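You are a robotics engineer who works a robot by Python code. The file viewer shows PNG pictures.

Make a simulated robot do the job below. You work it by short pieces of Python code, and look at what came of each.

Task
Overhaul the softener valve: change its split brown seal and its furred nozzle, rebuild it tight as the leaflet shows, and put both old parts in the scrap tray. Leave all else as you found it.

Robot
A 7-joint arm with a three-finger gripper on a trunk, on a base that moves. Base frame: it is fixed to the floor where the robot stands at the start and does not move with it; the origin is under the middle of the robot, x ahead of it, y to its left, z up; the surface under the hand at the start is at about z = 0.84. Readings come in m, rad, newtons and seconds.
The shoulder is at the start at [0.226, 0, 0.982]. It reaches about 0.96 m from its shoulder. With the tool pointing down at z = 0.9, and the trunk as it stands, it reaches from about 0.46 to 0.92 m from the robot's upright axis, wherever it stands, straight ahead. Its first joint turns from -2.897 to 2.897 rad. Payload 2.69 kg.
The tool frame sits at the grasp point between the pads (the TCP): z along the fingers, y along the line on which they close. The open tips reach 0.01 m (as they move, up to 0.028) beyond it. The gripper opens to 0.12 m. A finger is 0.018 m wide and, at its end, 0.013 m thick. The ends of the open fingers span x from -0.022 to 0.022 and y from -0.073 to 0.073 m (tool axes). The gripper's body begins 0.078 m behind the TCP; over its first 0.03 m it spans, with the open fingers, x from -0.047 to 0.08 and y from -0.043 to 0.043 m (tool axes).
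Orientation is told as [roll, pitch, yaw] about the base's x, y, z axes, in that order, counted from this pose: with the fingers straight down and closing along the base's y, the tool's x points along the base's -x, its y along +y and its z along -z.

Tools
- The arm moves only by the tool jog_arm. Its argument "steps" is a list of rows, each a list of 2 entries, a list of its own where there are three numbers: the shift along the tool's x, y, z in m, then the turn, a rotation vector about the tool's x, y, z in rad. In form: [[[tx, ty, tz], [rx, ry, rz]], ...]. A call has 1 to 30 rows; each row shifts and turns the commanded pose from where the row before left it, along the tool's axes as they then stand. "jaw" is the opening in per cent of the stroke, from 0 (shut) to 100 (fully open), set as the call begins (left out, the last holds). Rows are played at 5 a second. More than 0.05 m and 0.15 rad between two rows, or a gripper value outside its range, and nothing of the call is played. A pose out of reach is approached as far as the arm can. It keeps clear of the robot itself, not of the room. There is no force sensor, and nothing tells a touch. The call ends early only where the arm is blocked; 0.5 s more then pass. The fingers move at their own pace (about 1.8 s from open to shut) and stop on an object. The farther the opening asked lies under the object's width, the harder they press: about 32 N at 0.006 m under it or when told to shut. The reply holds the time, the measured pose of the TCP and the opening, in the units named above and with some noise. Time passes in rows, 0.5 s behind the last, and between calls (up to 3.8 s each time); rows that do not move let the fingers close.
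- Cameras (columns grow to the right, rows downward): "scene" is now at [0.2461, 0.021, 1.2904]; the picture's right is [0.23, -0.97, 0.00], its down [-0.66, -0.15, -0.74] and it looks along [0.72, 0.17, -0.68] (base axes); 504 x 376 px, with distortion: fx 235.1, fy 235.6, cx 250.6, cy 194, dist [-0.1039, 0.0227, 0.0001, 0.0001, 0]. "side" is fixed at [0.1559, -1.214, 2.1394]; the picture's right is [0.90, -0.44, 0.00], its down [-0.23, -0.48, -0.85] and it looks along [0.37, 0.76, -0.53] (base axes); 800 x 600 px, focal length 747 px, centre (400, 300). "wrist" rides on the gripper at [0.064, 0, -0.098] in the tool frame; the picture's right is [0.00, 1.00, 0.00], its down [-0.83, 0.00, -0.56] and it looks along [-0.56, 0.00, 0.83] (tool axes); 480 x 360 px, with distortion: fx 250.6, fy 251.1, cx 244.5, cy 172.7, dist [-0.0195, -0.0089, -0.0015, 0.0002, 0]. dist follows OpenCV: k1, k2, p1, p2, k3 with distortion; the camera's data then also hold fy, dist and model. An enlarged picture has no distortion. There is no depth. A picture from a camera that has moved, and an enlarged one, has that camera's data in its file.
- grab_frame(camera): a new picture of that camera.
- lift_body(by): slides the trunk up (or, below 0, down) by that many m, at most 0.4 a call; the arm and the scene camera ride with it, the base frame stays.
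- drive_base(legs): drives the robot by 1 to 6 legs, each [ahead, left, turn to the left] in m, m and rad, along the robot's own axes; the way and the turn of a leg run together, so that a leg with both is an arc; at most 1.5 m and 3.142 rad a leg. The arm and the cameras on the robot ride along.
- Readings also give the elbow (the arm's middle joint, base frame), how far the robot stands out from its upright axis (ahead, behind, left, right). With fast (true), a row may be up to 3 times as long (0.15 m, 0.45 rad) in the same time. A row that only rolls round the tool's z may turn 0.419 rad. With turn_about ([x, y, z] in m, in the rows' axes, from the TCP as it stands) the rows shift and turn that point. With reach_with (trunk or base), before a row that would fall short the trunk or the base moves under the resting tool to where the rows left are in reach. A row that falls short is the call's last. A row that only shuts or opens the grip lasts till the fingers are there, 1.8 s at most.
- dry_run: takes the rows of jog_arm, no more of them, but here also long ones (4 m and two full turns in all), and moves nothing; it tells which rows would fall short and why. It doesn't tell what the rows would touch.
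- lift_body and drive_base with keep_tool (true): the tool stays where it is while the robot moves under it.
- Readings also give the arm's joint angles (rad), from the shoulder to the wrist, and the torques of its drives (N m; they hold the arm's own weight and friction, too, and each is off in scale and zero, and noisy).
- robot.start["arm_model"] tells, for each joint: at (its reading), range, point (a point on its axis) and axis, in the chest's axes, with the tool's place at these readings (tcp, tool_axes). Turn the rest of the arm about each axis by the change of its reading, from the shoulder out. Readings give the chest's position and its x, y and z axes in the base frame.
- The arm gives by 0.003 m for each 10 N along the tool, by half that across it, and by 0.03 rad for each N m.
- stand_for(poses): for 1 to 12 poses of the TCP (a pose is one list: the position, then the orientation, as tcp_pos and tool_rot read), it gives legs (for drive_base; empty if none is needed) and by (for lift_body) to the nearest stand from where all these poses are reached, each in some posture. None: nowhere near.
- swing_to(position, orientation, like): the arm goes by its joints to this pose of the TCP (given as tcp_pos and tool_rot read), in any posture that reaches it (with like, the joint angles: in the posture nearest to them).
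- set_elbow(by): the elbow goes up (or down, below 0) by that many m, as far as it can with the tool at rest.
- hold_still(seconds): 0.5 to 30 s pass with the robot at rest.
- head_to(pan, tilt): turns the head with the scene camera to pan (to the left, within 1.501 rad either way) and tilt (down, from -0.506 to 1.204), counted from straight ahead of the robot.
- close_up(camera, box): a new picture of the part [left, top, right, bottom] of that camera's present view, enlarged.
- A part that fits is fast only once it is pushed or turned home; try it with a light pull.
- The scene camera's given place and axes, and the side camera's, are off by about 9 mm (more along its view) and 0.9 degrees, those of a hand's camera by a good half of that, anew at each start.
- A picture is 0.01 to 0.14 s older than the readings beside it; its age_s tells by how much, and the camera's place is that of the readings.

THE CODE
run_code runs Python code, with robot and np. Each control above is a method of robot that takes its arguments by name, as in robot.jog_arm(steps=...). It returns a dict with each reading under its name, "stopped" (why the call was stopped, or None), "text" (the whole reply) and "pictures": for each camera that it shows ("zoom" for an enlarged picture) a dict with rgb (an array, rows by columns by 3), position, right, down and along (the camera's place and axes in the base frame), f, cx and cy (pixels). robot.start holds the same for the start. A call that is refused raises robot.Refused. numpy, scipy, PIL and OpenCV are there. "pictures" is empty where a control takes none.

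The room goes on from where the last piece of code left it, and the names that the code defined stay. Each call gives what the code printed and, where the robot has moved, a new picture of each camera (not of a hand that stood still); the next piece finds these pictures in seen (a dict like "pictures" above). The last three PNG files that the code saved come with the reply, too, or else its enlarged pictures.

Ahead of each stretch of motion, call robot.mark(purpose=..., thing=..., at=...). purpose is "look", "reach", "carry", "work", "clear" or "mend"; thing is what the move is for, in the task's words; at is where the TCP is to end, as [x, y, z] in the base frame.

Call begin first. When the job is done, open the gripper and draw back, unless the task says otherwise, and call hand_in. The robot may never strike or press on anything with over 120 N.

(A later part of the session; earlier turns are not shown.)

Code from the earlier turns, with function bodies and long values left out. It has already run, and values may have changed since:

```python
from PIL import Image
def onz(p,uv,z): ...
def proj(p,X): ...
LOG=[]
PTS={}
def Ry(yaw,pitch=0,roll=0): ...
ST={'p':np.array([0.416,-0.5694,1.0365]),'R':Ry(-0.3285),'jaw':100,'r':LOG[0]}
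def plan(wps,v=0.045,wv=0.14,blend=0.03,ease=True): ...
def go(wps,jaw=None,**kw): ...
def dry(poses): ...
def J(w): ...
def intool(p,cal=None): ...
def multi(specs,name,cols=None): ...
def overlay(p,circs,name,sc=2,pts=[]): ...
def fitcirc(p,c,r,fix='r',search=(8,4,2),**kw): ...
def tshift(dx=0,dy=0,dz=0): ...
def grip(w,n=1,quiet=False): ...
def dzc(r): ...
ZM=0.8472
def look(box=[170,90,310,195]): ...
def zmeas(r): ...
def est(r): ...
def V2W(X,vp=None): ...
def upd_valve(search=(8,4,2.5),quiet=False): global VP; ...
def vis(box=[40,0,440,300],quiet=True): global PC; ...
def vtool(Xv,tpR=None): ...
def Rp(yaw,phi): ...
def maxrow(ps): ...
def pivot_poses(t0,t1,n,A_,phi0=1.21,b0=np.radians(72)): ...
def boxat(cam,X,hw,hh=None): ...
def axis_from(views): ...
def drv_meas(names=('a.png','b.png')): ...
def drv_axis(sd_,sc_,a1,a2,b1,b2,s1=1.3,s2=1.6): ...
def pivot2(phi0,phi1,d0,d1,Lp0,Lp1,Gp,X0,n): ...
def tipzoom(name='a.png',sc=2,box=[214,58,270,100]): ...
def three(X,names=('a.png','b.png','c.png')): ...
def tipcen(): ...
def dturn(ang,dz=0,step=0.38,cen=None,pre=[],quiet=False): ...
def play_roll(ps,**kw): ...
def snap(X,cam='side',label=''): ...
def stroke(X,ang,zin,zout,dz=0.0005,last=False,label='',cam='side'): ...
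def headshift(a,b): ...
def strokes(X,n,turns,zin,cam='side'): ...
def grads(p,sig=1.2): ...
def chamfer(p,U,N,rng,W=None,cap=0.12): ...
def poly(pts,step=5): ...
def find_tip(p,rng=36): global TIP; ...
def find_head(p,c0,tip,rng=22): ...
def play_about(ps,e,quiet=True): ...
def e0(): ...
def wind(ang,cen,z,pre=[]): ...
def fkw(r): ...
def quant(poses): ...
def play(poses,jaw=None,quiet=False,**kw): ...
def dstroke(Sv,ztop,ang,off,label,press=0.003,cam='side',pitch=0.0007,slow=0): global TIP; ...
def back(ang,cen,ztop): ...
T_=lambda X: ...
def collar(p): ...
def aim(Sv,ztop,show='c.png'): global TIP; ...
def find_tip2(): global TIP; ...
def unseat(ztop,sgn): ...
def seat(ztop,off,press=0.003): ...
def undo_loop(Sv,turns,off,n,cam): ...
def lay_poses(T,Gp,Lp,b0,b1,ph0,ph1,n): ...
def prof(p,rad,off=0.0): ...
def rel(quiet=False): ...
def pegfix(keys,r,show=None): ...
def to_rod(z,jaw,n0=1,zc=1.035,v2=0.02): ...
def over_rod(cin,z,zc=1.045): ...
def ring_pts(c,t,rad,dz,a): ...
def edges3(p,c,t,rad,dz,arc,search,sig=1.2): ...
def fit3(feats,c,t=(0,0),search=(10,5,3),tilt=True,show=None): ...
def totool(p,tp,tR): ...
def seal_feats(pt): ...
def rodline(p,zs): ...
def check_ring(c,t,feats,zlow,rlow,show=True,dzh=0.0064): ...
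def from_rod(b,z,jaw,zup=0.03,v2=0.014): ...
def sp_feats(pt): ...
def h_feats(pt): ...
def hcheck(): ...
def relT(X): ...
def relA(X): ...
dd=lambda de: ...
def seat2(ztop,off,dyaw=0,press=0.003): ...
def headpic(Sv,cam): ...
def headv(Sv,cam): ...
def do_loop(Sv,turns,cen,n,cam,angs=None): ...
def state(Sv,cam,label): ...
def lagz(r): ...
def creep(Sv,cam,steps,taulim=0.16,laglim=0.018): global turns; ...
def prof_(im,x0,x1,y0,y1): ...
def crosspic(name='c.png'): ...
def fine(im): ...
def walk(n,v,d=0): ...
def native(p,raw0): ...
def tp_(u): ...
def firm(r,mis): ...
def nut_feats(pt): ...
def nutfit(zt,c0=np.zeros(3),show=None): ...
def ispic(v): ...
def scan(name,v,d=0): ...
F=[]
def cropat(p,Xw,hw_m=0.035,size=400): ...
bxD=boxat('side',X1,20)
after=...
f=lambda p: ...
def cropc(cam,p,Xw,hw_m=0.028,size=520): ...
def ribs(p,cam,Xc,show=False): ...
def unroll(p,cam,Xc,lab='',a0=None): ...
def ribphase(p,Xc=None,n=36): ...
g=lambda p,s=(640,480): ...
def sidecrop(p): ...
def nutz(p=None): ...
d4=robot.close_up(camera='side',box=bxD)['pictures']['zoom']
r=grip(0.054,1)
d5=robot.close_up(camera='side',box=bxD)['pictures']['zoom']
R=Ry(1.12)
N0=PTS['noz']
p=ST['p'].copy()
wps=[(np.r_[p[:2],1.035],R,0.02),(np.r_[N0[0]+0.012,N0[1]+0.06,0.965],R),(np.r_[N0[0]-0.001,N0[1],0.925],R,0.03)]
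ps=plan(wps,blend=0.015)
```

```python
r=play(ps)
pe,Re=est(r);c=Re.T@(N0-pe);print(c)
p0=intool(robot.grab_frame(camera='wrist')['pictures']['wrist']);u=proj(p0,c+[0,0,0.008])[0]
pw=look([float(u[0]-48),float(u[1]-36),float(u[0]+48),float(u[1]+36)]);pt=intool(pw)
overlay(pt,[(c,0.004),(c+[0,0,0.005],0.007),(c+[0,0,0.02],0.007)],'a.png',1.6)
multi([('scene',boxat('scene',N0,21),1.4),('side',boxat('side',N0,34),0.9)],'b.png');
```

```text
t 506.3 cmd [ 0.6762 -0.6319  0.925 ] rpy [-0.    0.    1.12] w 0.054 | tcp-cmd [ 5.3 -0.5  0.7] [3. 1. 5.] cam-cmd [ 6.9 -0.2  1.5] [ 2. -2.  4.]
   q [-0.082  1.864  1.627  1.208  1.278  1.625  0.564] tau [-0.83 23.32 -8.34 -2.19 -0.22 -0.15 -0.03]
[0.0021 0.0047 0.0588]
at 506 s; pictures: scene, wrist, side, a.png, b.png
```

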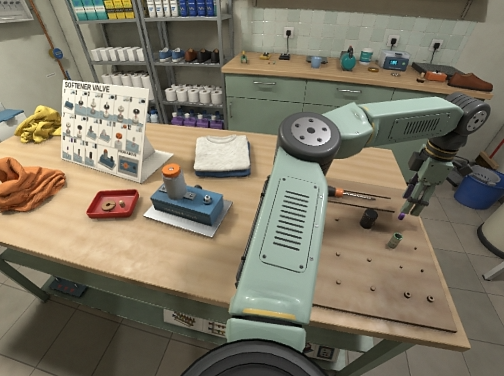

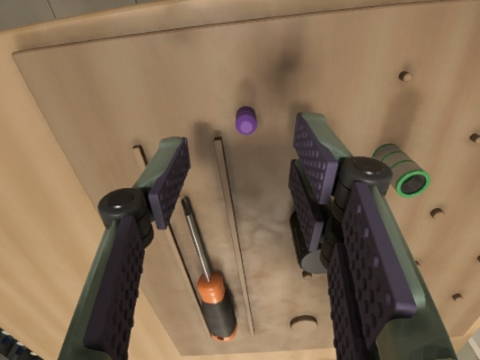

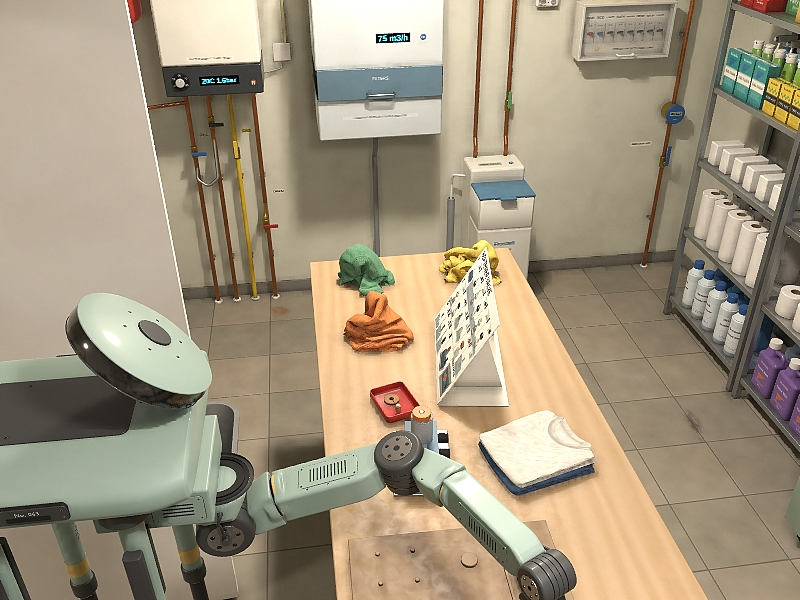

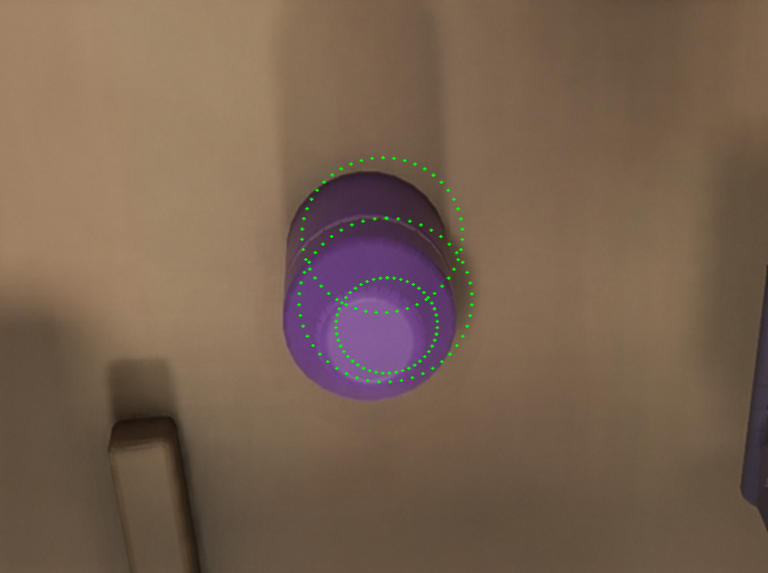

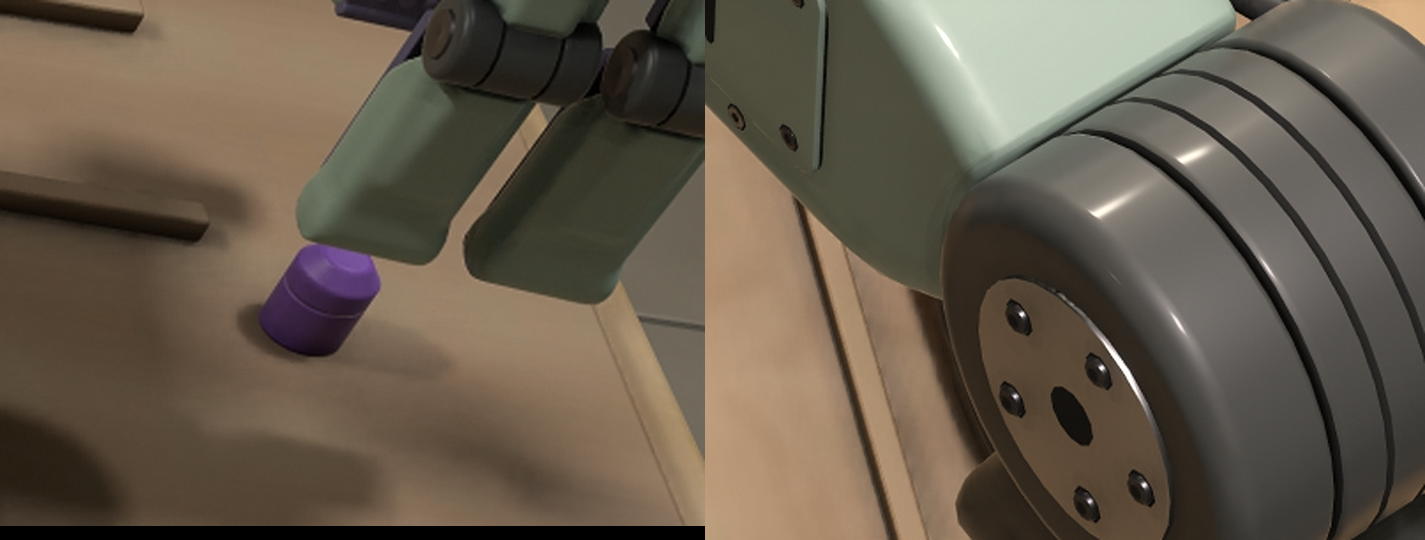

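```python
p0=intool(robot.grab_frame(camera='wrist')['pictures']['wrist'])
pw=look([float(u[0]-48),float(u[1]-36),float(u[0]+48),float(u[1]+36)]);pt=intool(pw)
zt=pe[2]-0.8672;zb=pe[2]-ZM
cb,rb,eb=fitcirc(pt,np.array([0.0007,0.0035,zb]),0.007,'z',search=(10,5,3),arc=[(-70,70)])
cb2,rb2,eb2=fitcirc(pt,np.array([0.0007,0.0035,zb]),0.007,'zr',search=(10,5,3),arc=[(-70,70)])
ct,rt,et=fitcirc(pt,np.array([0.0007,0.0035,zt]),0.0035,'z',search=(6,4,2))
cs,rs,es=fitcirc(pt,np.array([0.0007,0.0035,zt+0.004]),0.007,'r',search=(8,4,2),arc=[(95,265)])
print('base',cb,rb,eb,cb2,'top',ct,rt,et,'shoulder',cs,rs,es)
overlay(pt,[(cb2,0.007),(ct,rt),(cs,rs)],'a.png',1.6)
for px in [(110,425),(178,420)]: print('rail foot',onz(pt,np.array(px)/1.6,zb))
for px in [(110,450),(180,445)]: print('rail top',onz(pt,np.array(px)/1.6,zb-0.005))
```

```text
base [0.0008 0.0034 0.0789] 0.007038321579244061 0.012 [0.0008 0.0034 0.0789] top [0.0007 0.0034 0.0589] 0.003549800334875841 0.067 shoulder [0.0011 0.0034 0.0623] 0.007 0.032
rail foot [-0.016  -0.0201  0.0789]
rail foot [-0.0155 -0.0138  0.0789]
rail top [-0.0161 -0.0196  0.0739]
rail top [-0.0156 -0.0133  0.0739]
at 506 s; pictures: a.png
```

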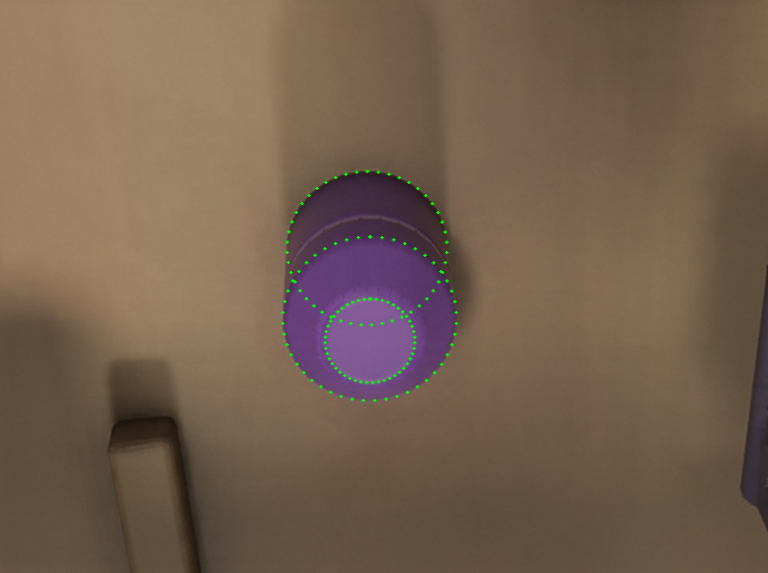

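```python
p=tshift(0.001,0.0024,0)
r=go([(np.r_[p[:2],0.912],ST['R'],0.012),(np.r_[p[:2],0.888],ST['R'],0.01)],jaw=J(0.028))
pe,Re=est(r)
def nozfit(c0,show='a.png',base=True):
    p0=intool(robot.grab_frame(camera='wrist')['pictures']['wrist']);u=proj(p0,np.array(c0)+[0,0,0.008])[0]
    pt=intool(look([float(u[0]-48),float(u[1]-36),float(u[0]+48),float(u[1]+36)]))
    ct,rt,et=fitcirc(pt,np.array(c0),0.00355,'z',search=(14,8,4,2))
    cs,rs,es=fitcirc(pt,ct+[0,0,0.004],0.007,'z',search=(8,4,2),arc=[(125,235)])
    cb,rb,eb=fitcirc(pt,ct+[0,0,0.020],0.007,'zr',search=(10,5,3),arc=[(-60,60)])
    print('top',np.round(ct*1000,2),round(rt*1000,2),et,'shoulder',np.round(cs*1000,2),round(rs*1000,2),es,'base',np.round(cb*1000,2),eb)
    if show: overlay(pt,[(cb,0.007),(ct,rt),(cs,rs)],show,1.6)
    return ct,cb,pt
ct,cb,pt=nozfit([0,0.001,pe[2]-0.8672])
multi([('scene',boxat('scene',N0,21),1.4)],'b.png');
```

```text
t 507.6 cmd [ 0.6736 -0.6318  0.888 ] rpy [-0.    0.    1.12] w 0.0281 | tcp-cmd [ 5.4 -1.4  0.7] [ 2. -1.  5.] cam-cmd [ 5.9 -0.4  1.5] [ 4. -2.  2.]
   q [-0.094  1.82   1.656  1.26   1.309  1.571  0.536] tau [-0.34 22.81 -8.62 -2.03 -0.22 -0.21 -0.09]
top [-1.07  0.75 21.89] 3.39 0.016 shoulder [-1.2   0.81 25.89] 6.72 0.04 base [-0.93  0.69 41.89] 0.027
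at 508 s; pictures: scene, wrist, side, a.png, b.png
```

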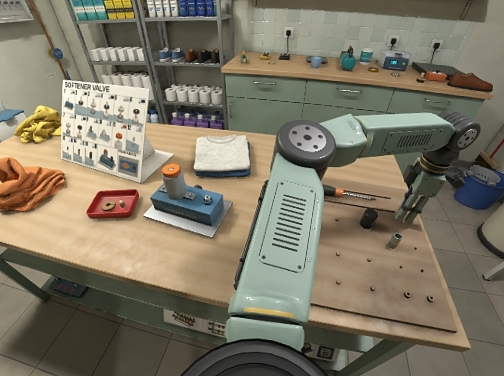

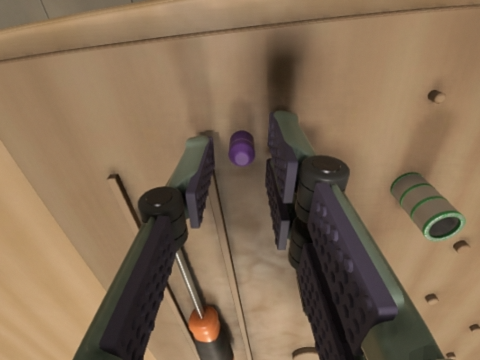

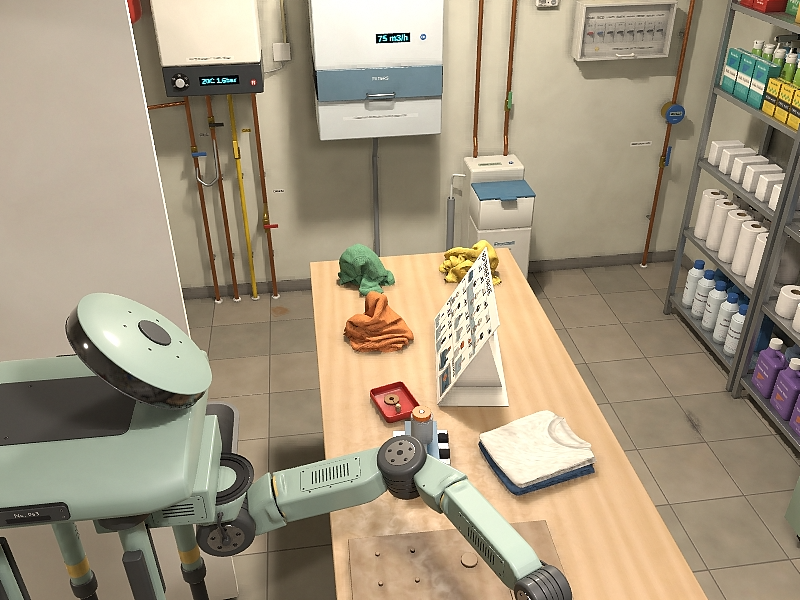

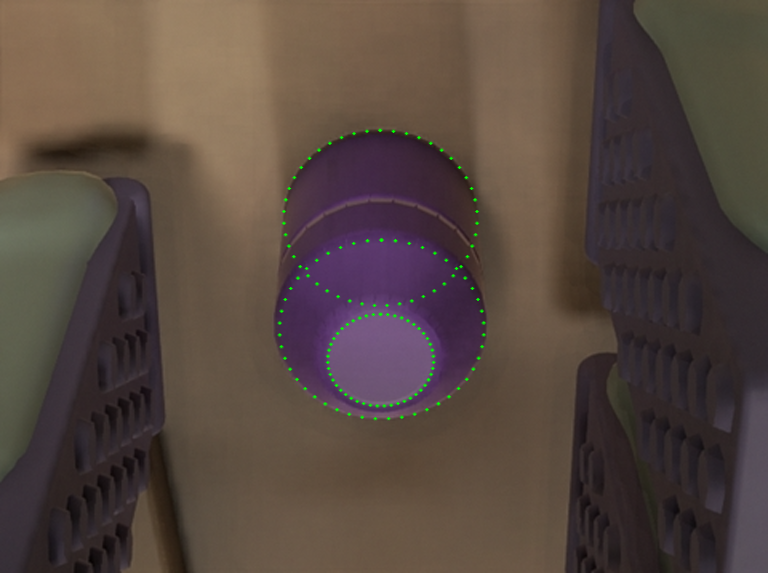

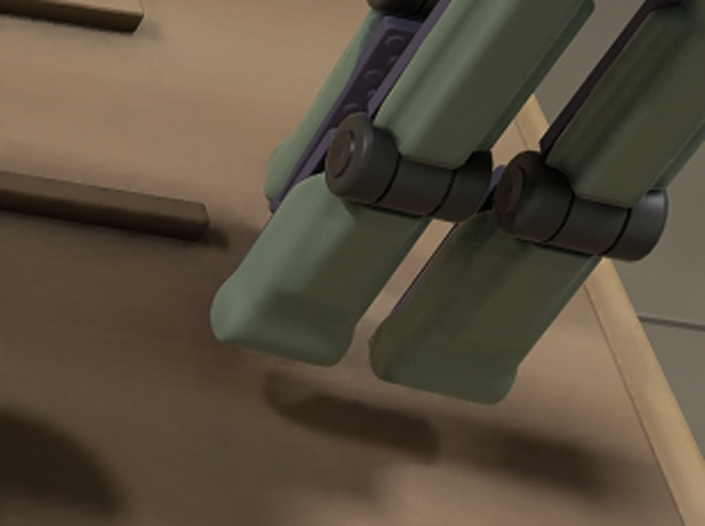

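```python
p=tshift(-0.0004,-0.0002,0);p[2]=0.8812
r=go([(p,ST['R'],0.004)],ease=False)
r=grip(0.007,1);pe,Re=est(r);zg=pe[2];print(zg)
ct,cb,pt=nozfit([-0.0006,0.001,zg-0.8672],'b.png')
robot.mark(purpose='carry',thing='new nozzle',at=[0.748,-0.096,0.95])
r=go([(p+[0,0,0.02],ST['R'],0.01)],ease=False)
ct,cb,pt=nozfit(ct,'a.png')
multi([('scene',boxat('scene',N0+[0,0,0.01],21),1.4)],'c.png');
```

```text
t 508.3 cmd [ 0.674  -0.6316  0.8812] rpy [-0.    0.    1.12] w 0.0281 | tcp-cmd [ 3.3 -0.   1.2] [3. 1. 5.] cam-cmd [ 4.6 -1.3  0. ] [ 2. -2.  2.]
   q [-0.096  1.812  1.662  1.265  1.314  1.56   0.532] tau [-0.57 23.16 -8.29 -2.13 -0.22 -0.18 -0.09]
t 509.6 cmd [ 0.674  -0.6316  0.8812] rpy [-0.    0.    1.12] w 0.0125 | tcp-cmd [3.4 0.1 1.1] [3. 1. 5.] cam-cmd [ 4.6 -1.3  0. ] [ 2. -2.  2.]
   q [-0.096  1.812  1.662  1.265  1.314  1.56   0.532] tau [-0.29 23.11 -8.05 -2.18 -0.3  -0.09 -0.06]
0.8817343031704871
top [-1.91  0.68 14.53] 3.42 0.022 shoulder [-0.2   0.94 18.53] 8.21 0.084 base [-1.58  0.55 34.53] 0.033
t 510.6 cmd [ 0.674  -0.6316  0.9012] rpy [-0.    0.    1.12] w 0.0125 | tcp-cmd [3.6 1.3 1.8] [3. 1. 5.] cam-cmd [4.7 0.3 1.1] [3. 0. 4.]
   q [-0.096  1.836  1.642  1.253  1.295  1.588  0.541] tau [-0.5  23.17 -8.34 -2.68 -0.37 -0.03 -0.07]
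top [-1.91  0.68 14.53] 3.42 0.02 shoulder [-0.55  0.84 18.53] 7.88 0.073 base [-1.8   0.62 34.53] 0.025
at 511 s; pictures: scene, wrist, side, b.png, a.png, c.png
```

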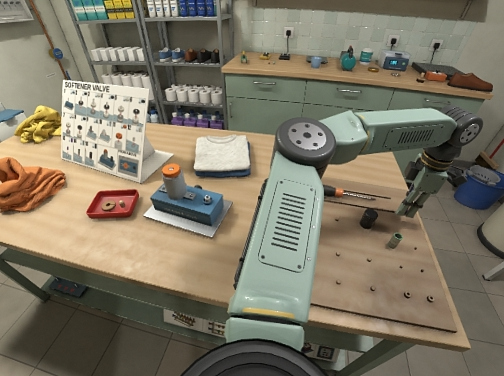

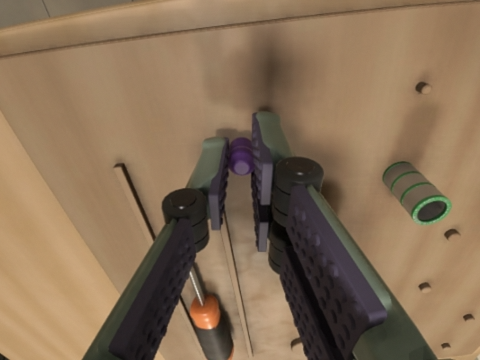

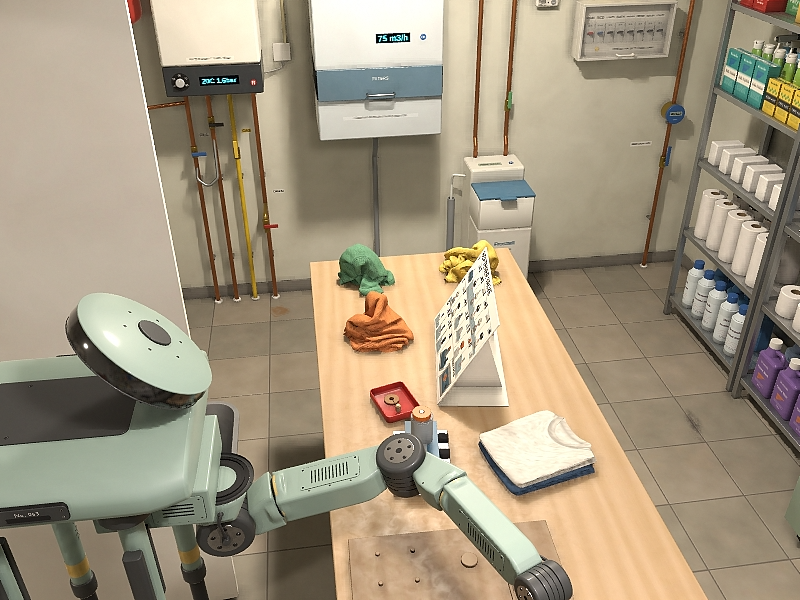

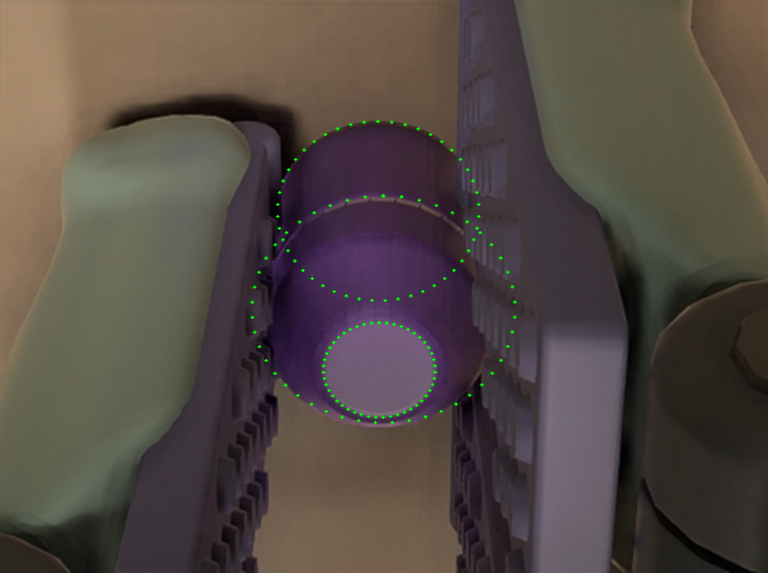

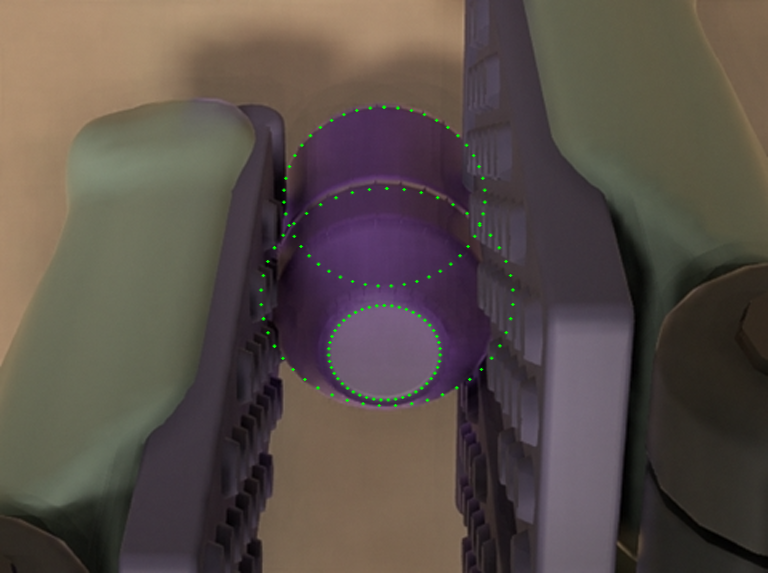

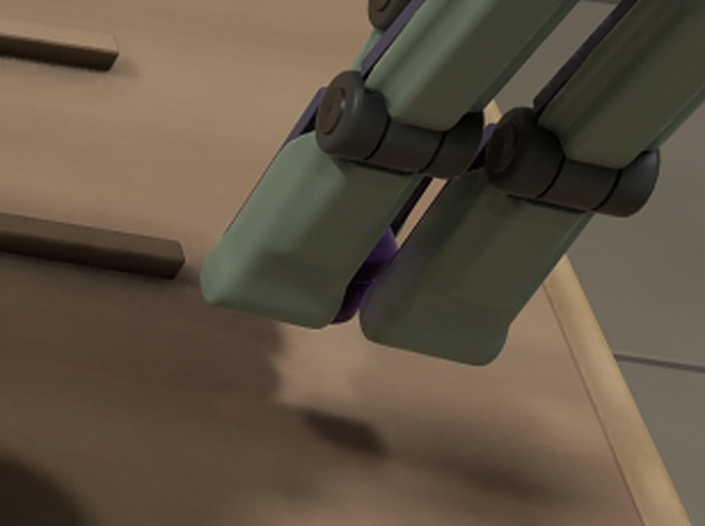

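```python
PIN=V2W([0,-0.0952,0.9227]);eN=np.array([-0.0018,0.0006,0.0345]);R=ST['R'].copy()
tgt=PIN-R@np.r_[eN[:2]+[0.0008,-0.0007],0]-[0.0018,-0.0003,0];tgt[2]=0.982;print(PIN,tgt)
robot.mark(purpose='carry',thing='new nozzle',at=[tgt[0],tgt[1],0.95])
p=ST['p'].copy()
r=go([(np.r_[p[0]+0.003,p[1]+0.02,0.955],R,0.03),(np.r_[tgt[0]-0.004,tgt[1]-0.03,0.995],R),(tgt,R,0.02)],blend=0.025)
tp,tR=vis();pin_t=vtool([0,-0.0952,0.9227],(tp,tR));print(tp,tp-ST['p'],pin_t)
p0=intool(robot.grab_frame(camera='wrist')['pictures']['wrist']);u=proj(p0,pin_t)[0]
pt=intool(look([float(u[0]-40),float(u[1]-30),float(u[0]+40),float(u[1]+30)]))
overlay(pt,[(pin_t,0.0028),(pin_t+[0,0,0.0077],0.007),(pin_t+[0,0,0.0162],0.0135)],'a.png',1.6)
multi([('scene',boxat('scene',PIN+[0,0,0.012],21),1.4),('side',boxat('side',PIN+[0,0,0.012],30),0.9)],'b.png');
```

```text
[ 0.7484 -0.0957  0.9227] [ 0.7461 -0.0963  0.982 ]
t 514.2 cmd [ 0.7461 -0.0963  0.982 ] rpy [-0.    0.    1.12] w 0.0125 | tcp-cmd [ 2.3  1.3 -0.4] [3. 1. 5.] cam-cmd [3.3 0.8 0.6] [3. 0. 3.]
   q [-1.398  1.822  1.29   1.78   1.262  1.785  1.239] tau [ 0.08 17.91 -8.47 -2.48 -0.2  -0.13 -0.07]
[ 0.7484 -0.0964  0.9816] [ 0.0023 -0.0001 -0.0005] [-0.0005  0.0002  0.0589]
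at 514 s; pictures: scene, wrist, side, a.png, b.png
```

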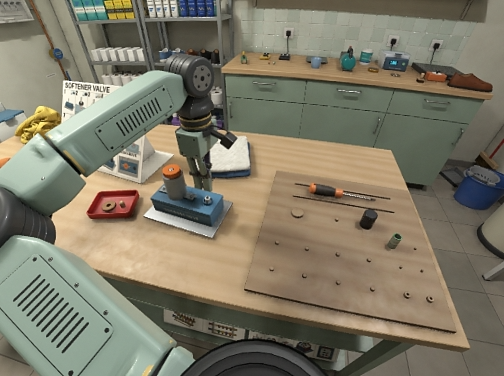

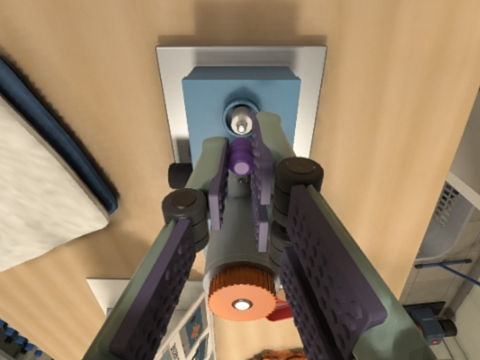

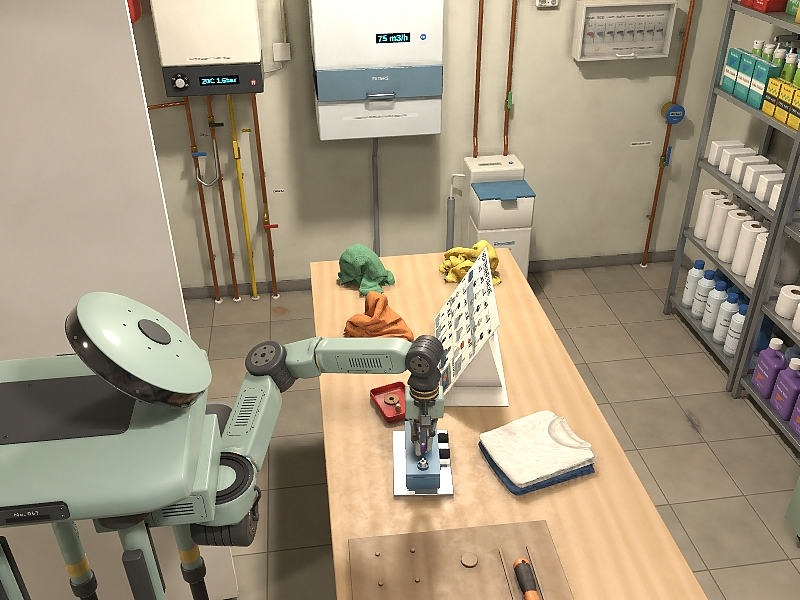

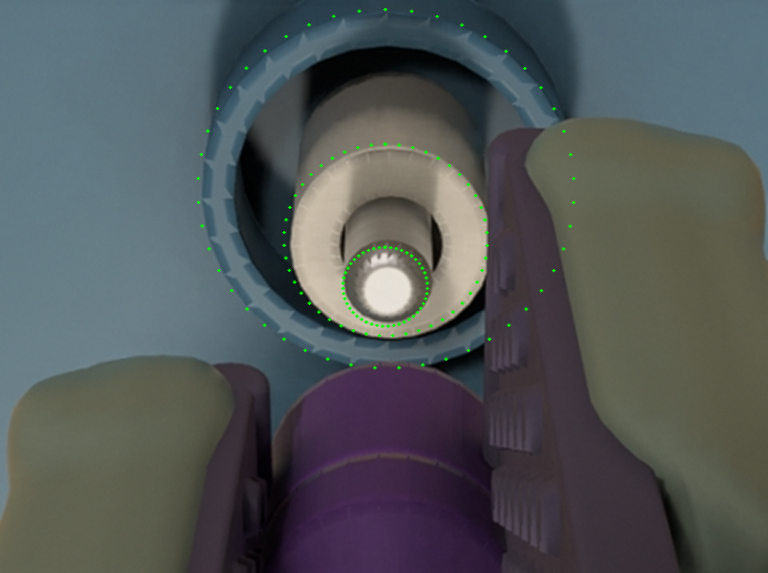

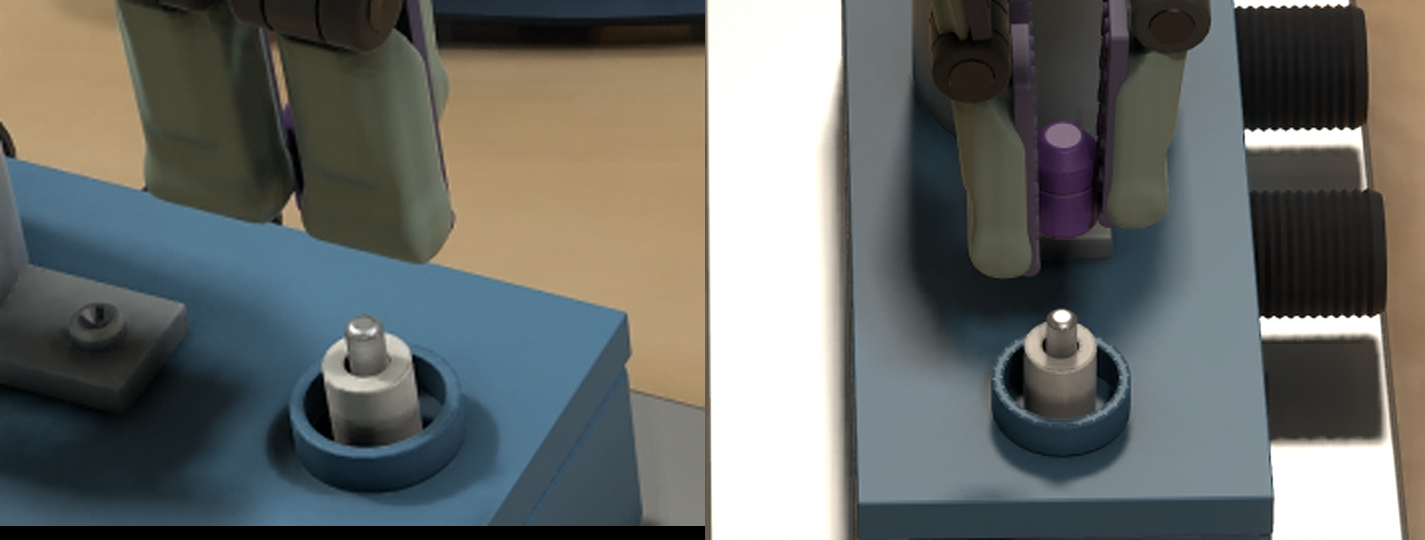

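```python
cp,rp,ep=fitcirc(pt,pin_t,0.0017,'z',search=(8,4,2),pol=-1);ctr,rtr,etr=fitcirc(pt,pin_t+[0,0,0.0077],0.0067,'z',search=(8,4,2),arc=[(170,350)]);print(cp,rp,ctr,rtr)
d=cp[:2]-eN[:2];print(d)
p=tshift(d[0],d[1],0)
r=go([(np.r_[p[:2],0.972],ST['R'],0.008),(np.r_[p[:2],0.9598],ST['R'],0.006)],ease=False)
tp,tR=vis();print(tp-ST['p'],vtool([0,-0.0952,0.9227],(tp,tR))-pin_t+cp)
ps=multi([('scene',boxat('scene',PIN+[0,0,0.004],14),1.4),('side',boxat('side',PIN+[0,0,0.004],20),0.9)],'b.png')
ct,cb,pt=nozfit([-0.0019,0.0007,0.0145],'a.png')
```

```text
[-0.0009  0.0004  0.0589] 0.0016804413412440074 [-0.0007  0.0006  0.0666] 0.006996744715360902
[ 0.0009 -0.0002]
t 515.3 cmd [ 0.7459 -0.0972  0.9598] rpy [-0.    0.    1.12] w 0.0125 | tcp-cmd [1.4 1.  0.2] [3. 1. 5.] cam-cmd [2.8 0.3 1.4] [ 3. -1.  4.]
   q [-1.405  1.794  1.319  1.813  1.292  1.756  1.227] tau [-0.59 16.61 -8.75 -1.9  -0.22 -0.21 -0.05]
[ 0.0019 -0.0004 -0.0003] [-0.0022  0.0004  0.0368]
top [-1.8   0.62 14.5 ] 3.4 0.009 shoulder [-1.73  0.63 18.5 ] 7.03 0.015 base [-1.52  0.64 34.5 ] 0.023
at 515 s; pictures: scene, wrist, side, b.png, a.png
```

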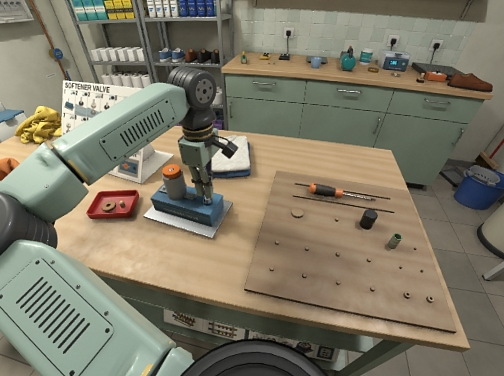

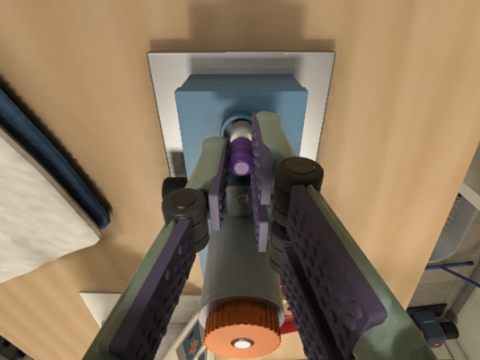

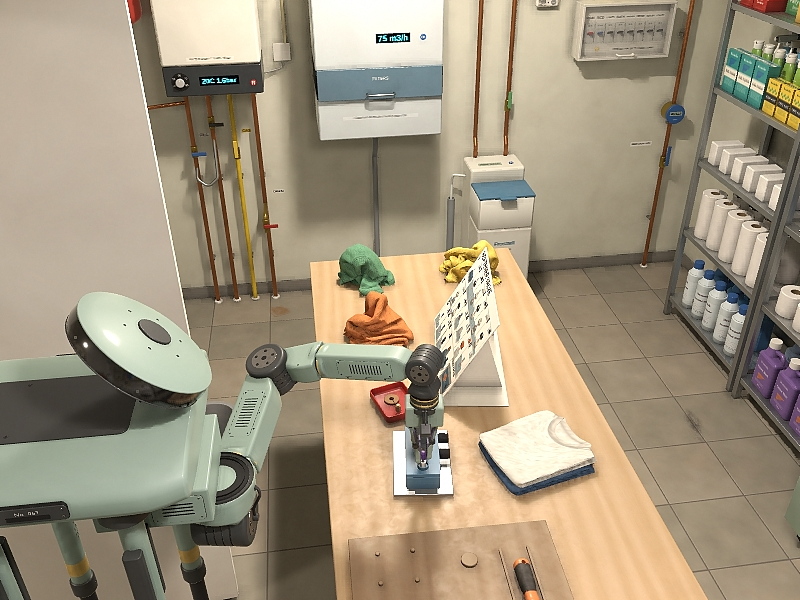

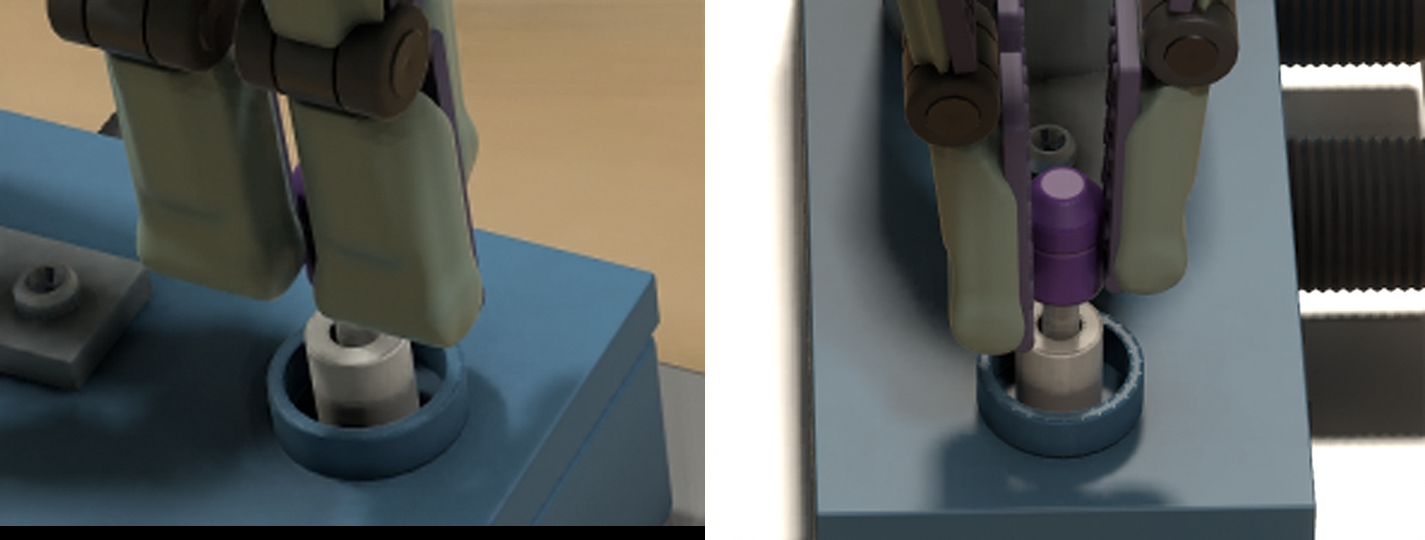

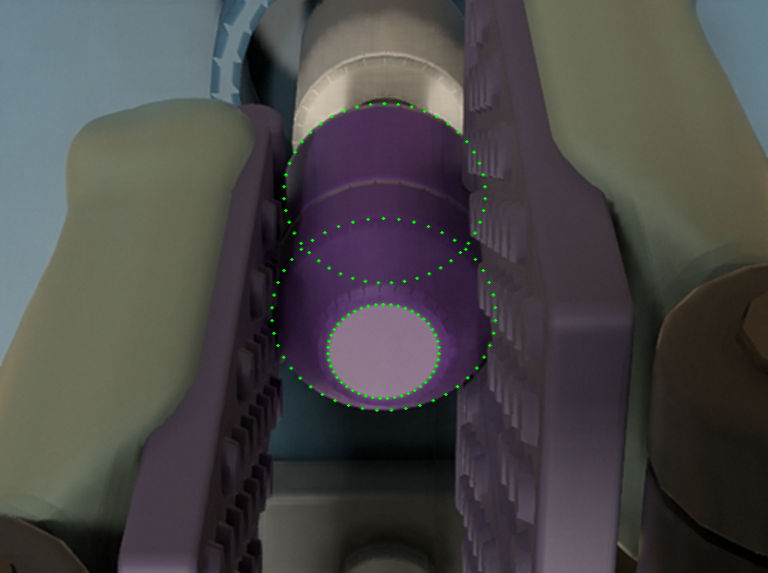

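```python
robot.mark(purpose='work',thing='new nozzle',at=[0.746,-0.097,0.948])
p=tshift(-0.0004,-0.0001,0)
r=go([(np.r_[p[:2],0.9495],ST['R'],0.002)],ease=False);print('dz',dzc(r))
tp,tR=vis();print(tp,tp-ST['p'],vtool([0,-0.0952,0.9227],(tp,tR))-pin_t+cp)
ps=multi([('scene',boxat('scene',PIN+[0,0,0.004],14),1.4),('side',boxat('side',PIN+[0,0,0.004],20),0.9)],'b.png')
ct,cb,pt=nozfit([-0.0019,0.0007,0.0145],'a.png')
```

```text
t 516.7 cmd [ 0.7461 -0.0969  0.9495] rpy [-0.    0.    1.12] w 0.0125 | tcp-cmd [ 2.2 -0.1  6.3] [ 4. -4.  3.] cam-cmd [ 2.5 -0.8  6. ] [ 5. -7.  4.]
   q [-1.405  1.785  1.326  1.82   1.304  1.747  1.225] tau [-0.45 12.84 -4.24 -1.32 -0.26 -0.23 -0.09]
dz 0.006148181925283214
[ 0.7476 -0.098   0.9548] [ 0.0016 -0.0012  0.0053] [-0.0025  0.0006  0.0321]
top [-1.8   0.62 14.5 ] 3.4 0.007 shoulder [-1.78  0.63 18.5 ] 6.98 0.018 base [-1.56  0.59 34.5 ] 0.028
at 517 s; pictures: scene, wrist, side, b.png, a.png
```

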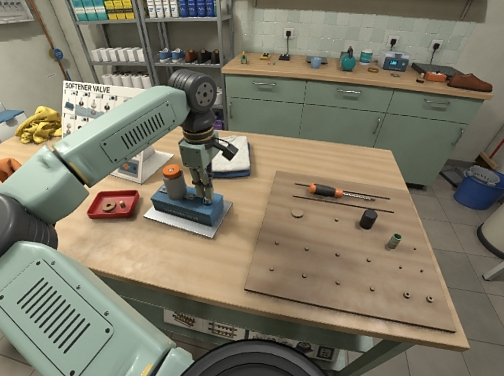

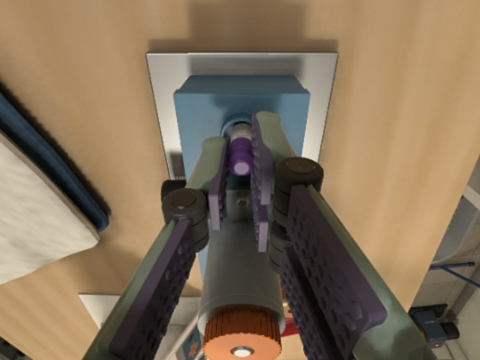

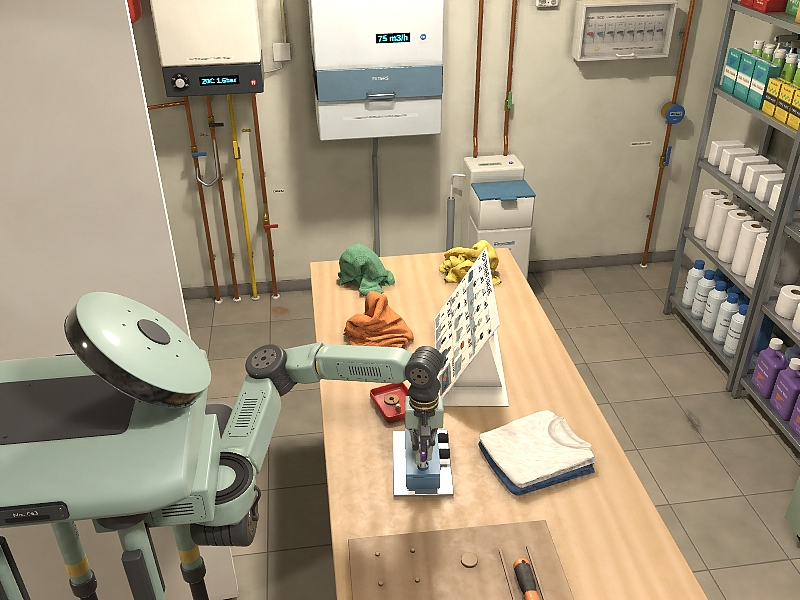

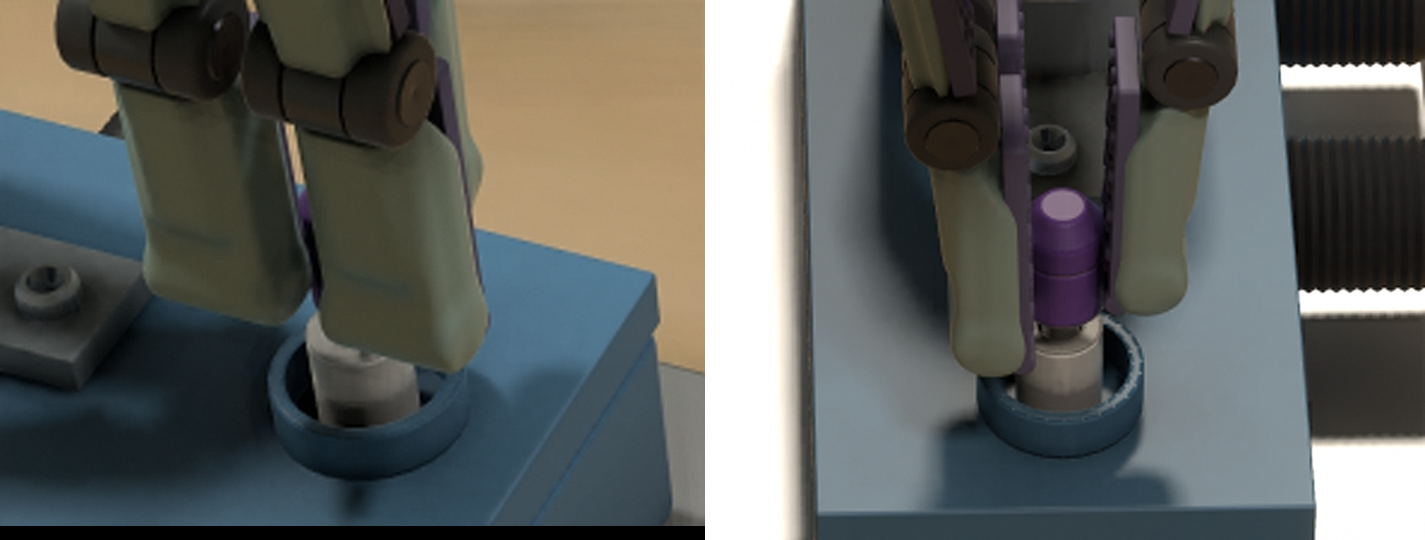

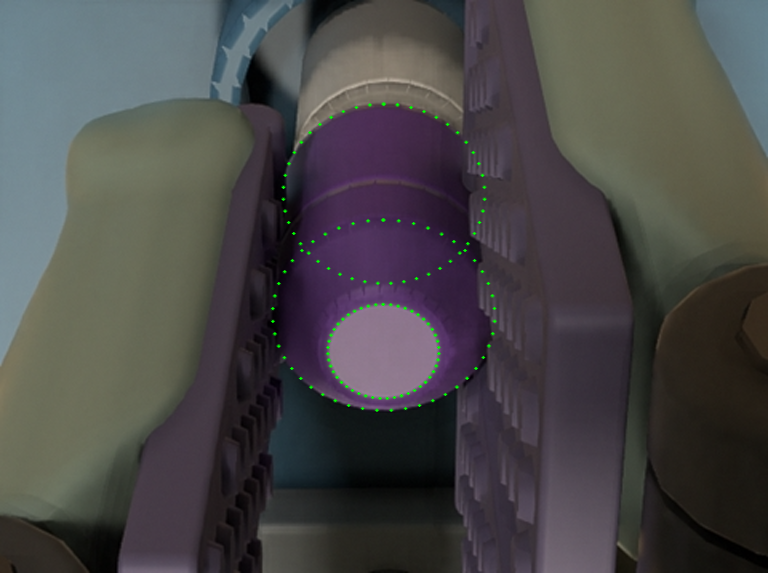

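```python
p=tshift(-0.0007,0,0)
r=go([(np.r_[p[:2],0.957],ST['R'],0.004),(np.r_[p[:2],0.9515],ST['R'],0.0018)],ease=False,blend=0);print('dz',dzc(r))
tp,tR=vis();print(tp,tp-ST['p'],vtool([0,-0.0952,0.9227],(tp,tR))-pin_t+cp)
ps=multi([('scene',boxat('scene',PIN+[0,0,0.004],14),1.4),('side',boxat('side',PIN+[0,0,0.004],20),0.9)],'b.png')
ct,cb,pt=nozfit([-0.0019,0.0007,0.0145],'a.png')
```

```text
t 518.0 cmd [ 0.7464 -0.0962  0.9515] rpy [-0.    0.    1.12] w 0.0125 | tcp-cmd [2.5 0.3 1.4] [ 4. -1.  5.] cam-cmd [ 2.6 -1.   1.8] [ 3. -1.  5.]
   q [-1.407  1.784  1.33   1.82   1.304  1.747  1.227] tau [ 0.94 17.5  -8.46 -1.39 -0.68 -0.46 -0.07]
dz 0.0015866618213449257
[ 0.7483 -0.0965  0.9522] [ 0.0019 -0.0003  0.0006] [-0.001   0.0003  0.0295]
top [-1.79  0.62 14.5 ] 3.4 0.019 shoulder [-1.72  0.62 18.5 ] 7.03 0.008 base [-1.6   0.49 34.5 ] 0.033
at 518 s; pictures: scene, wrist, side, b.png, a.png
```

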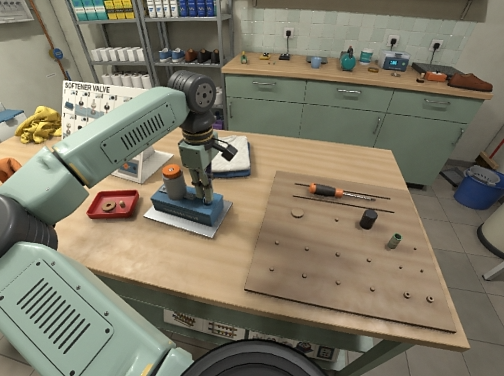

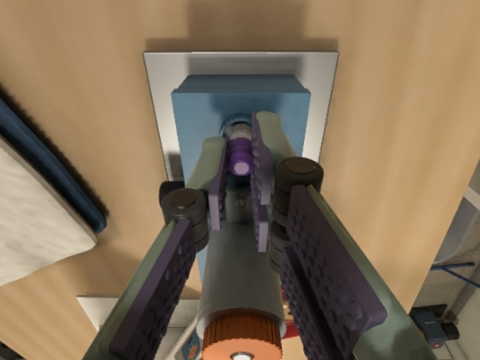

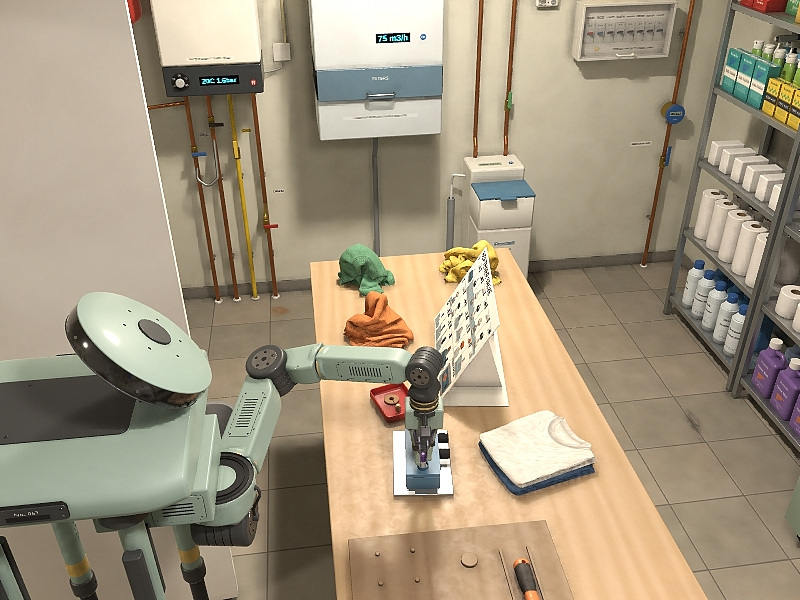

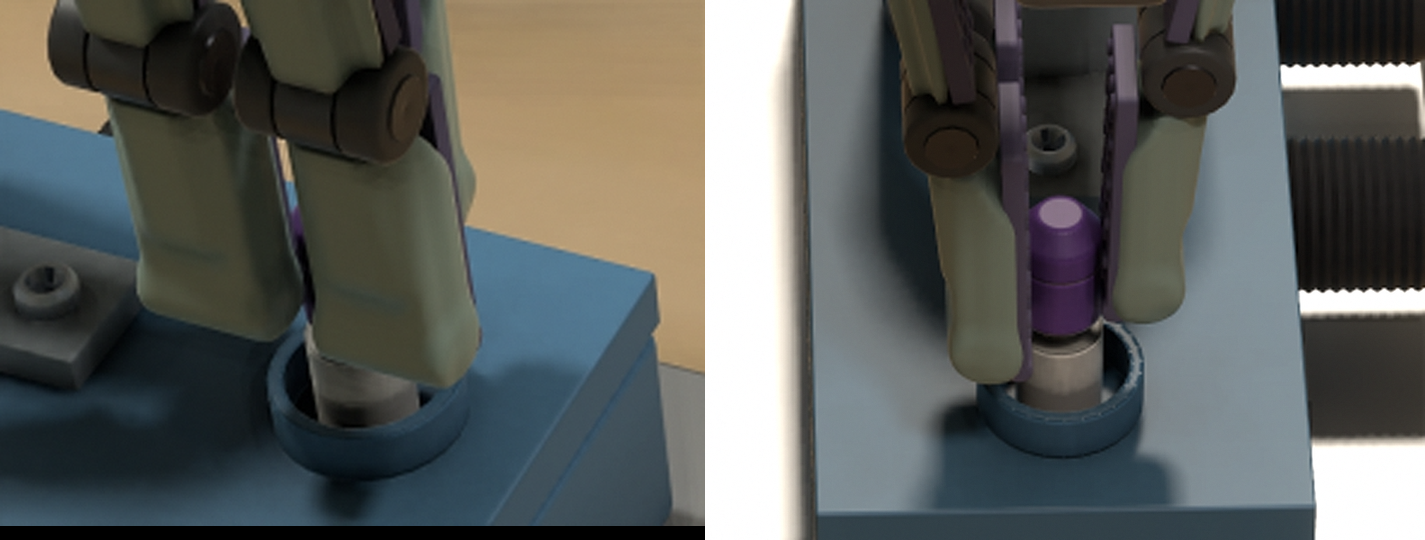

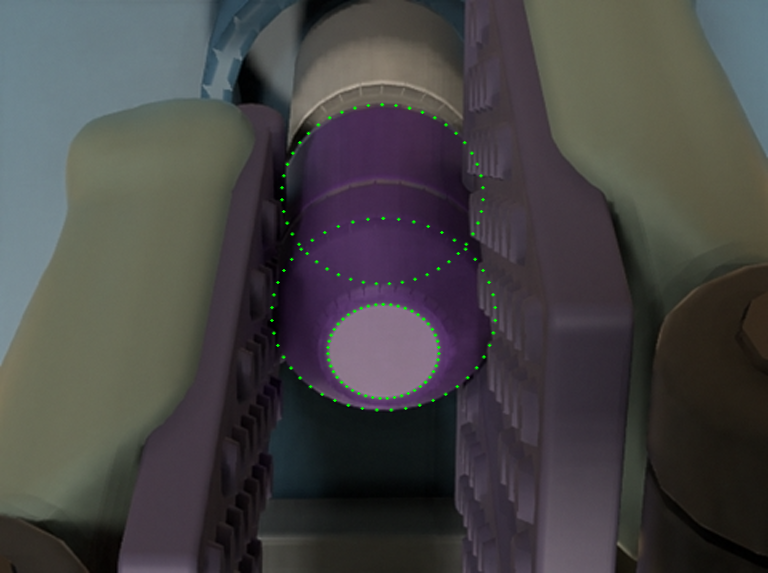

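```python
p=ST['p'].copy()
r=go([(np.r_[p[:2],0.9455],ST['R'],0.0015)],ease=False,blend=0);print('dz',dzc(r))
tp,tR=vis();print(tp,tp-ST['p'],vtool([0,-0.0952,0.9227],(tp,tR))-pin_t+cp)
ps=multi([('scene',boxat('scene',PIN+[0,0,0.004],14),1.4),('side',boxat('side',PIN+[0,0,0.004],20),0.9)],'b.png')
ct,cb,pt=nozfit([-0.0019,0.0007,0.0145],'a.png')
```

```text
t 519.2 cmd [ 0.7464 -0.0962  0.9455] rpy [-0.    0.    1.12] w 0.0125 | tcp-cmd [ 1.  -1.3  3.3] [ 0. -0.  4.] cam-cmd [2.6 0.5 2.2] [-0. -3.  4.]
   q [-1.408  1.775  1.337  1.826  1.311  1.738  1.227] tau [-0.48 15.22 -7.16 -1.86 -0.63 -0.22  0.04]
dz 0.002727517565945692
[ 0.7486 -0.0967  0.947 ] [ 0.0022 -0.0005  0.0014] [-0.0011  0.0008  0.0243]
top [-1.8   0.62 14.5 ] 3.4 0.019 shoulder [-1.66  0.63 18.5 ] 7.08 0.017 base [-1.53  0.65 34.5 ] 0.022
at 519 s; pictures: scene, wrist, side, b.png, a.png
```

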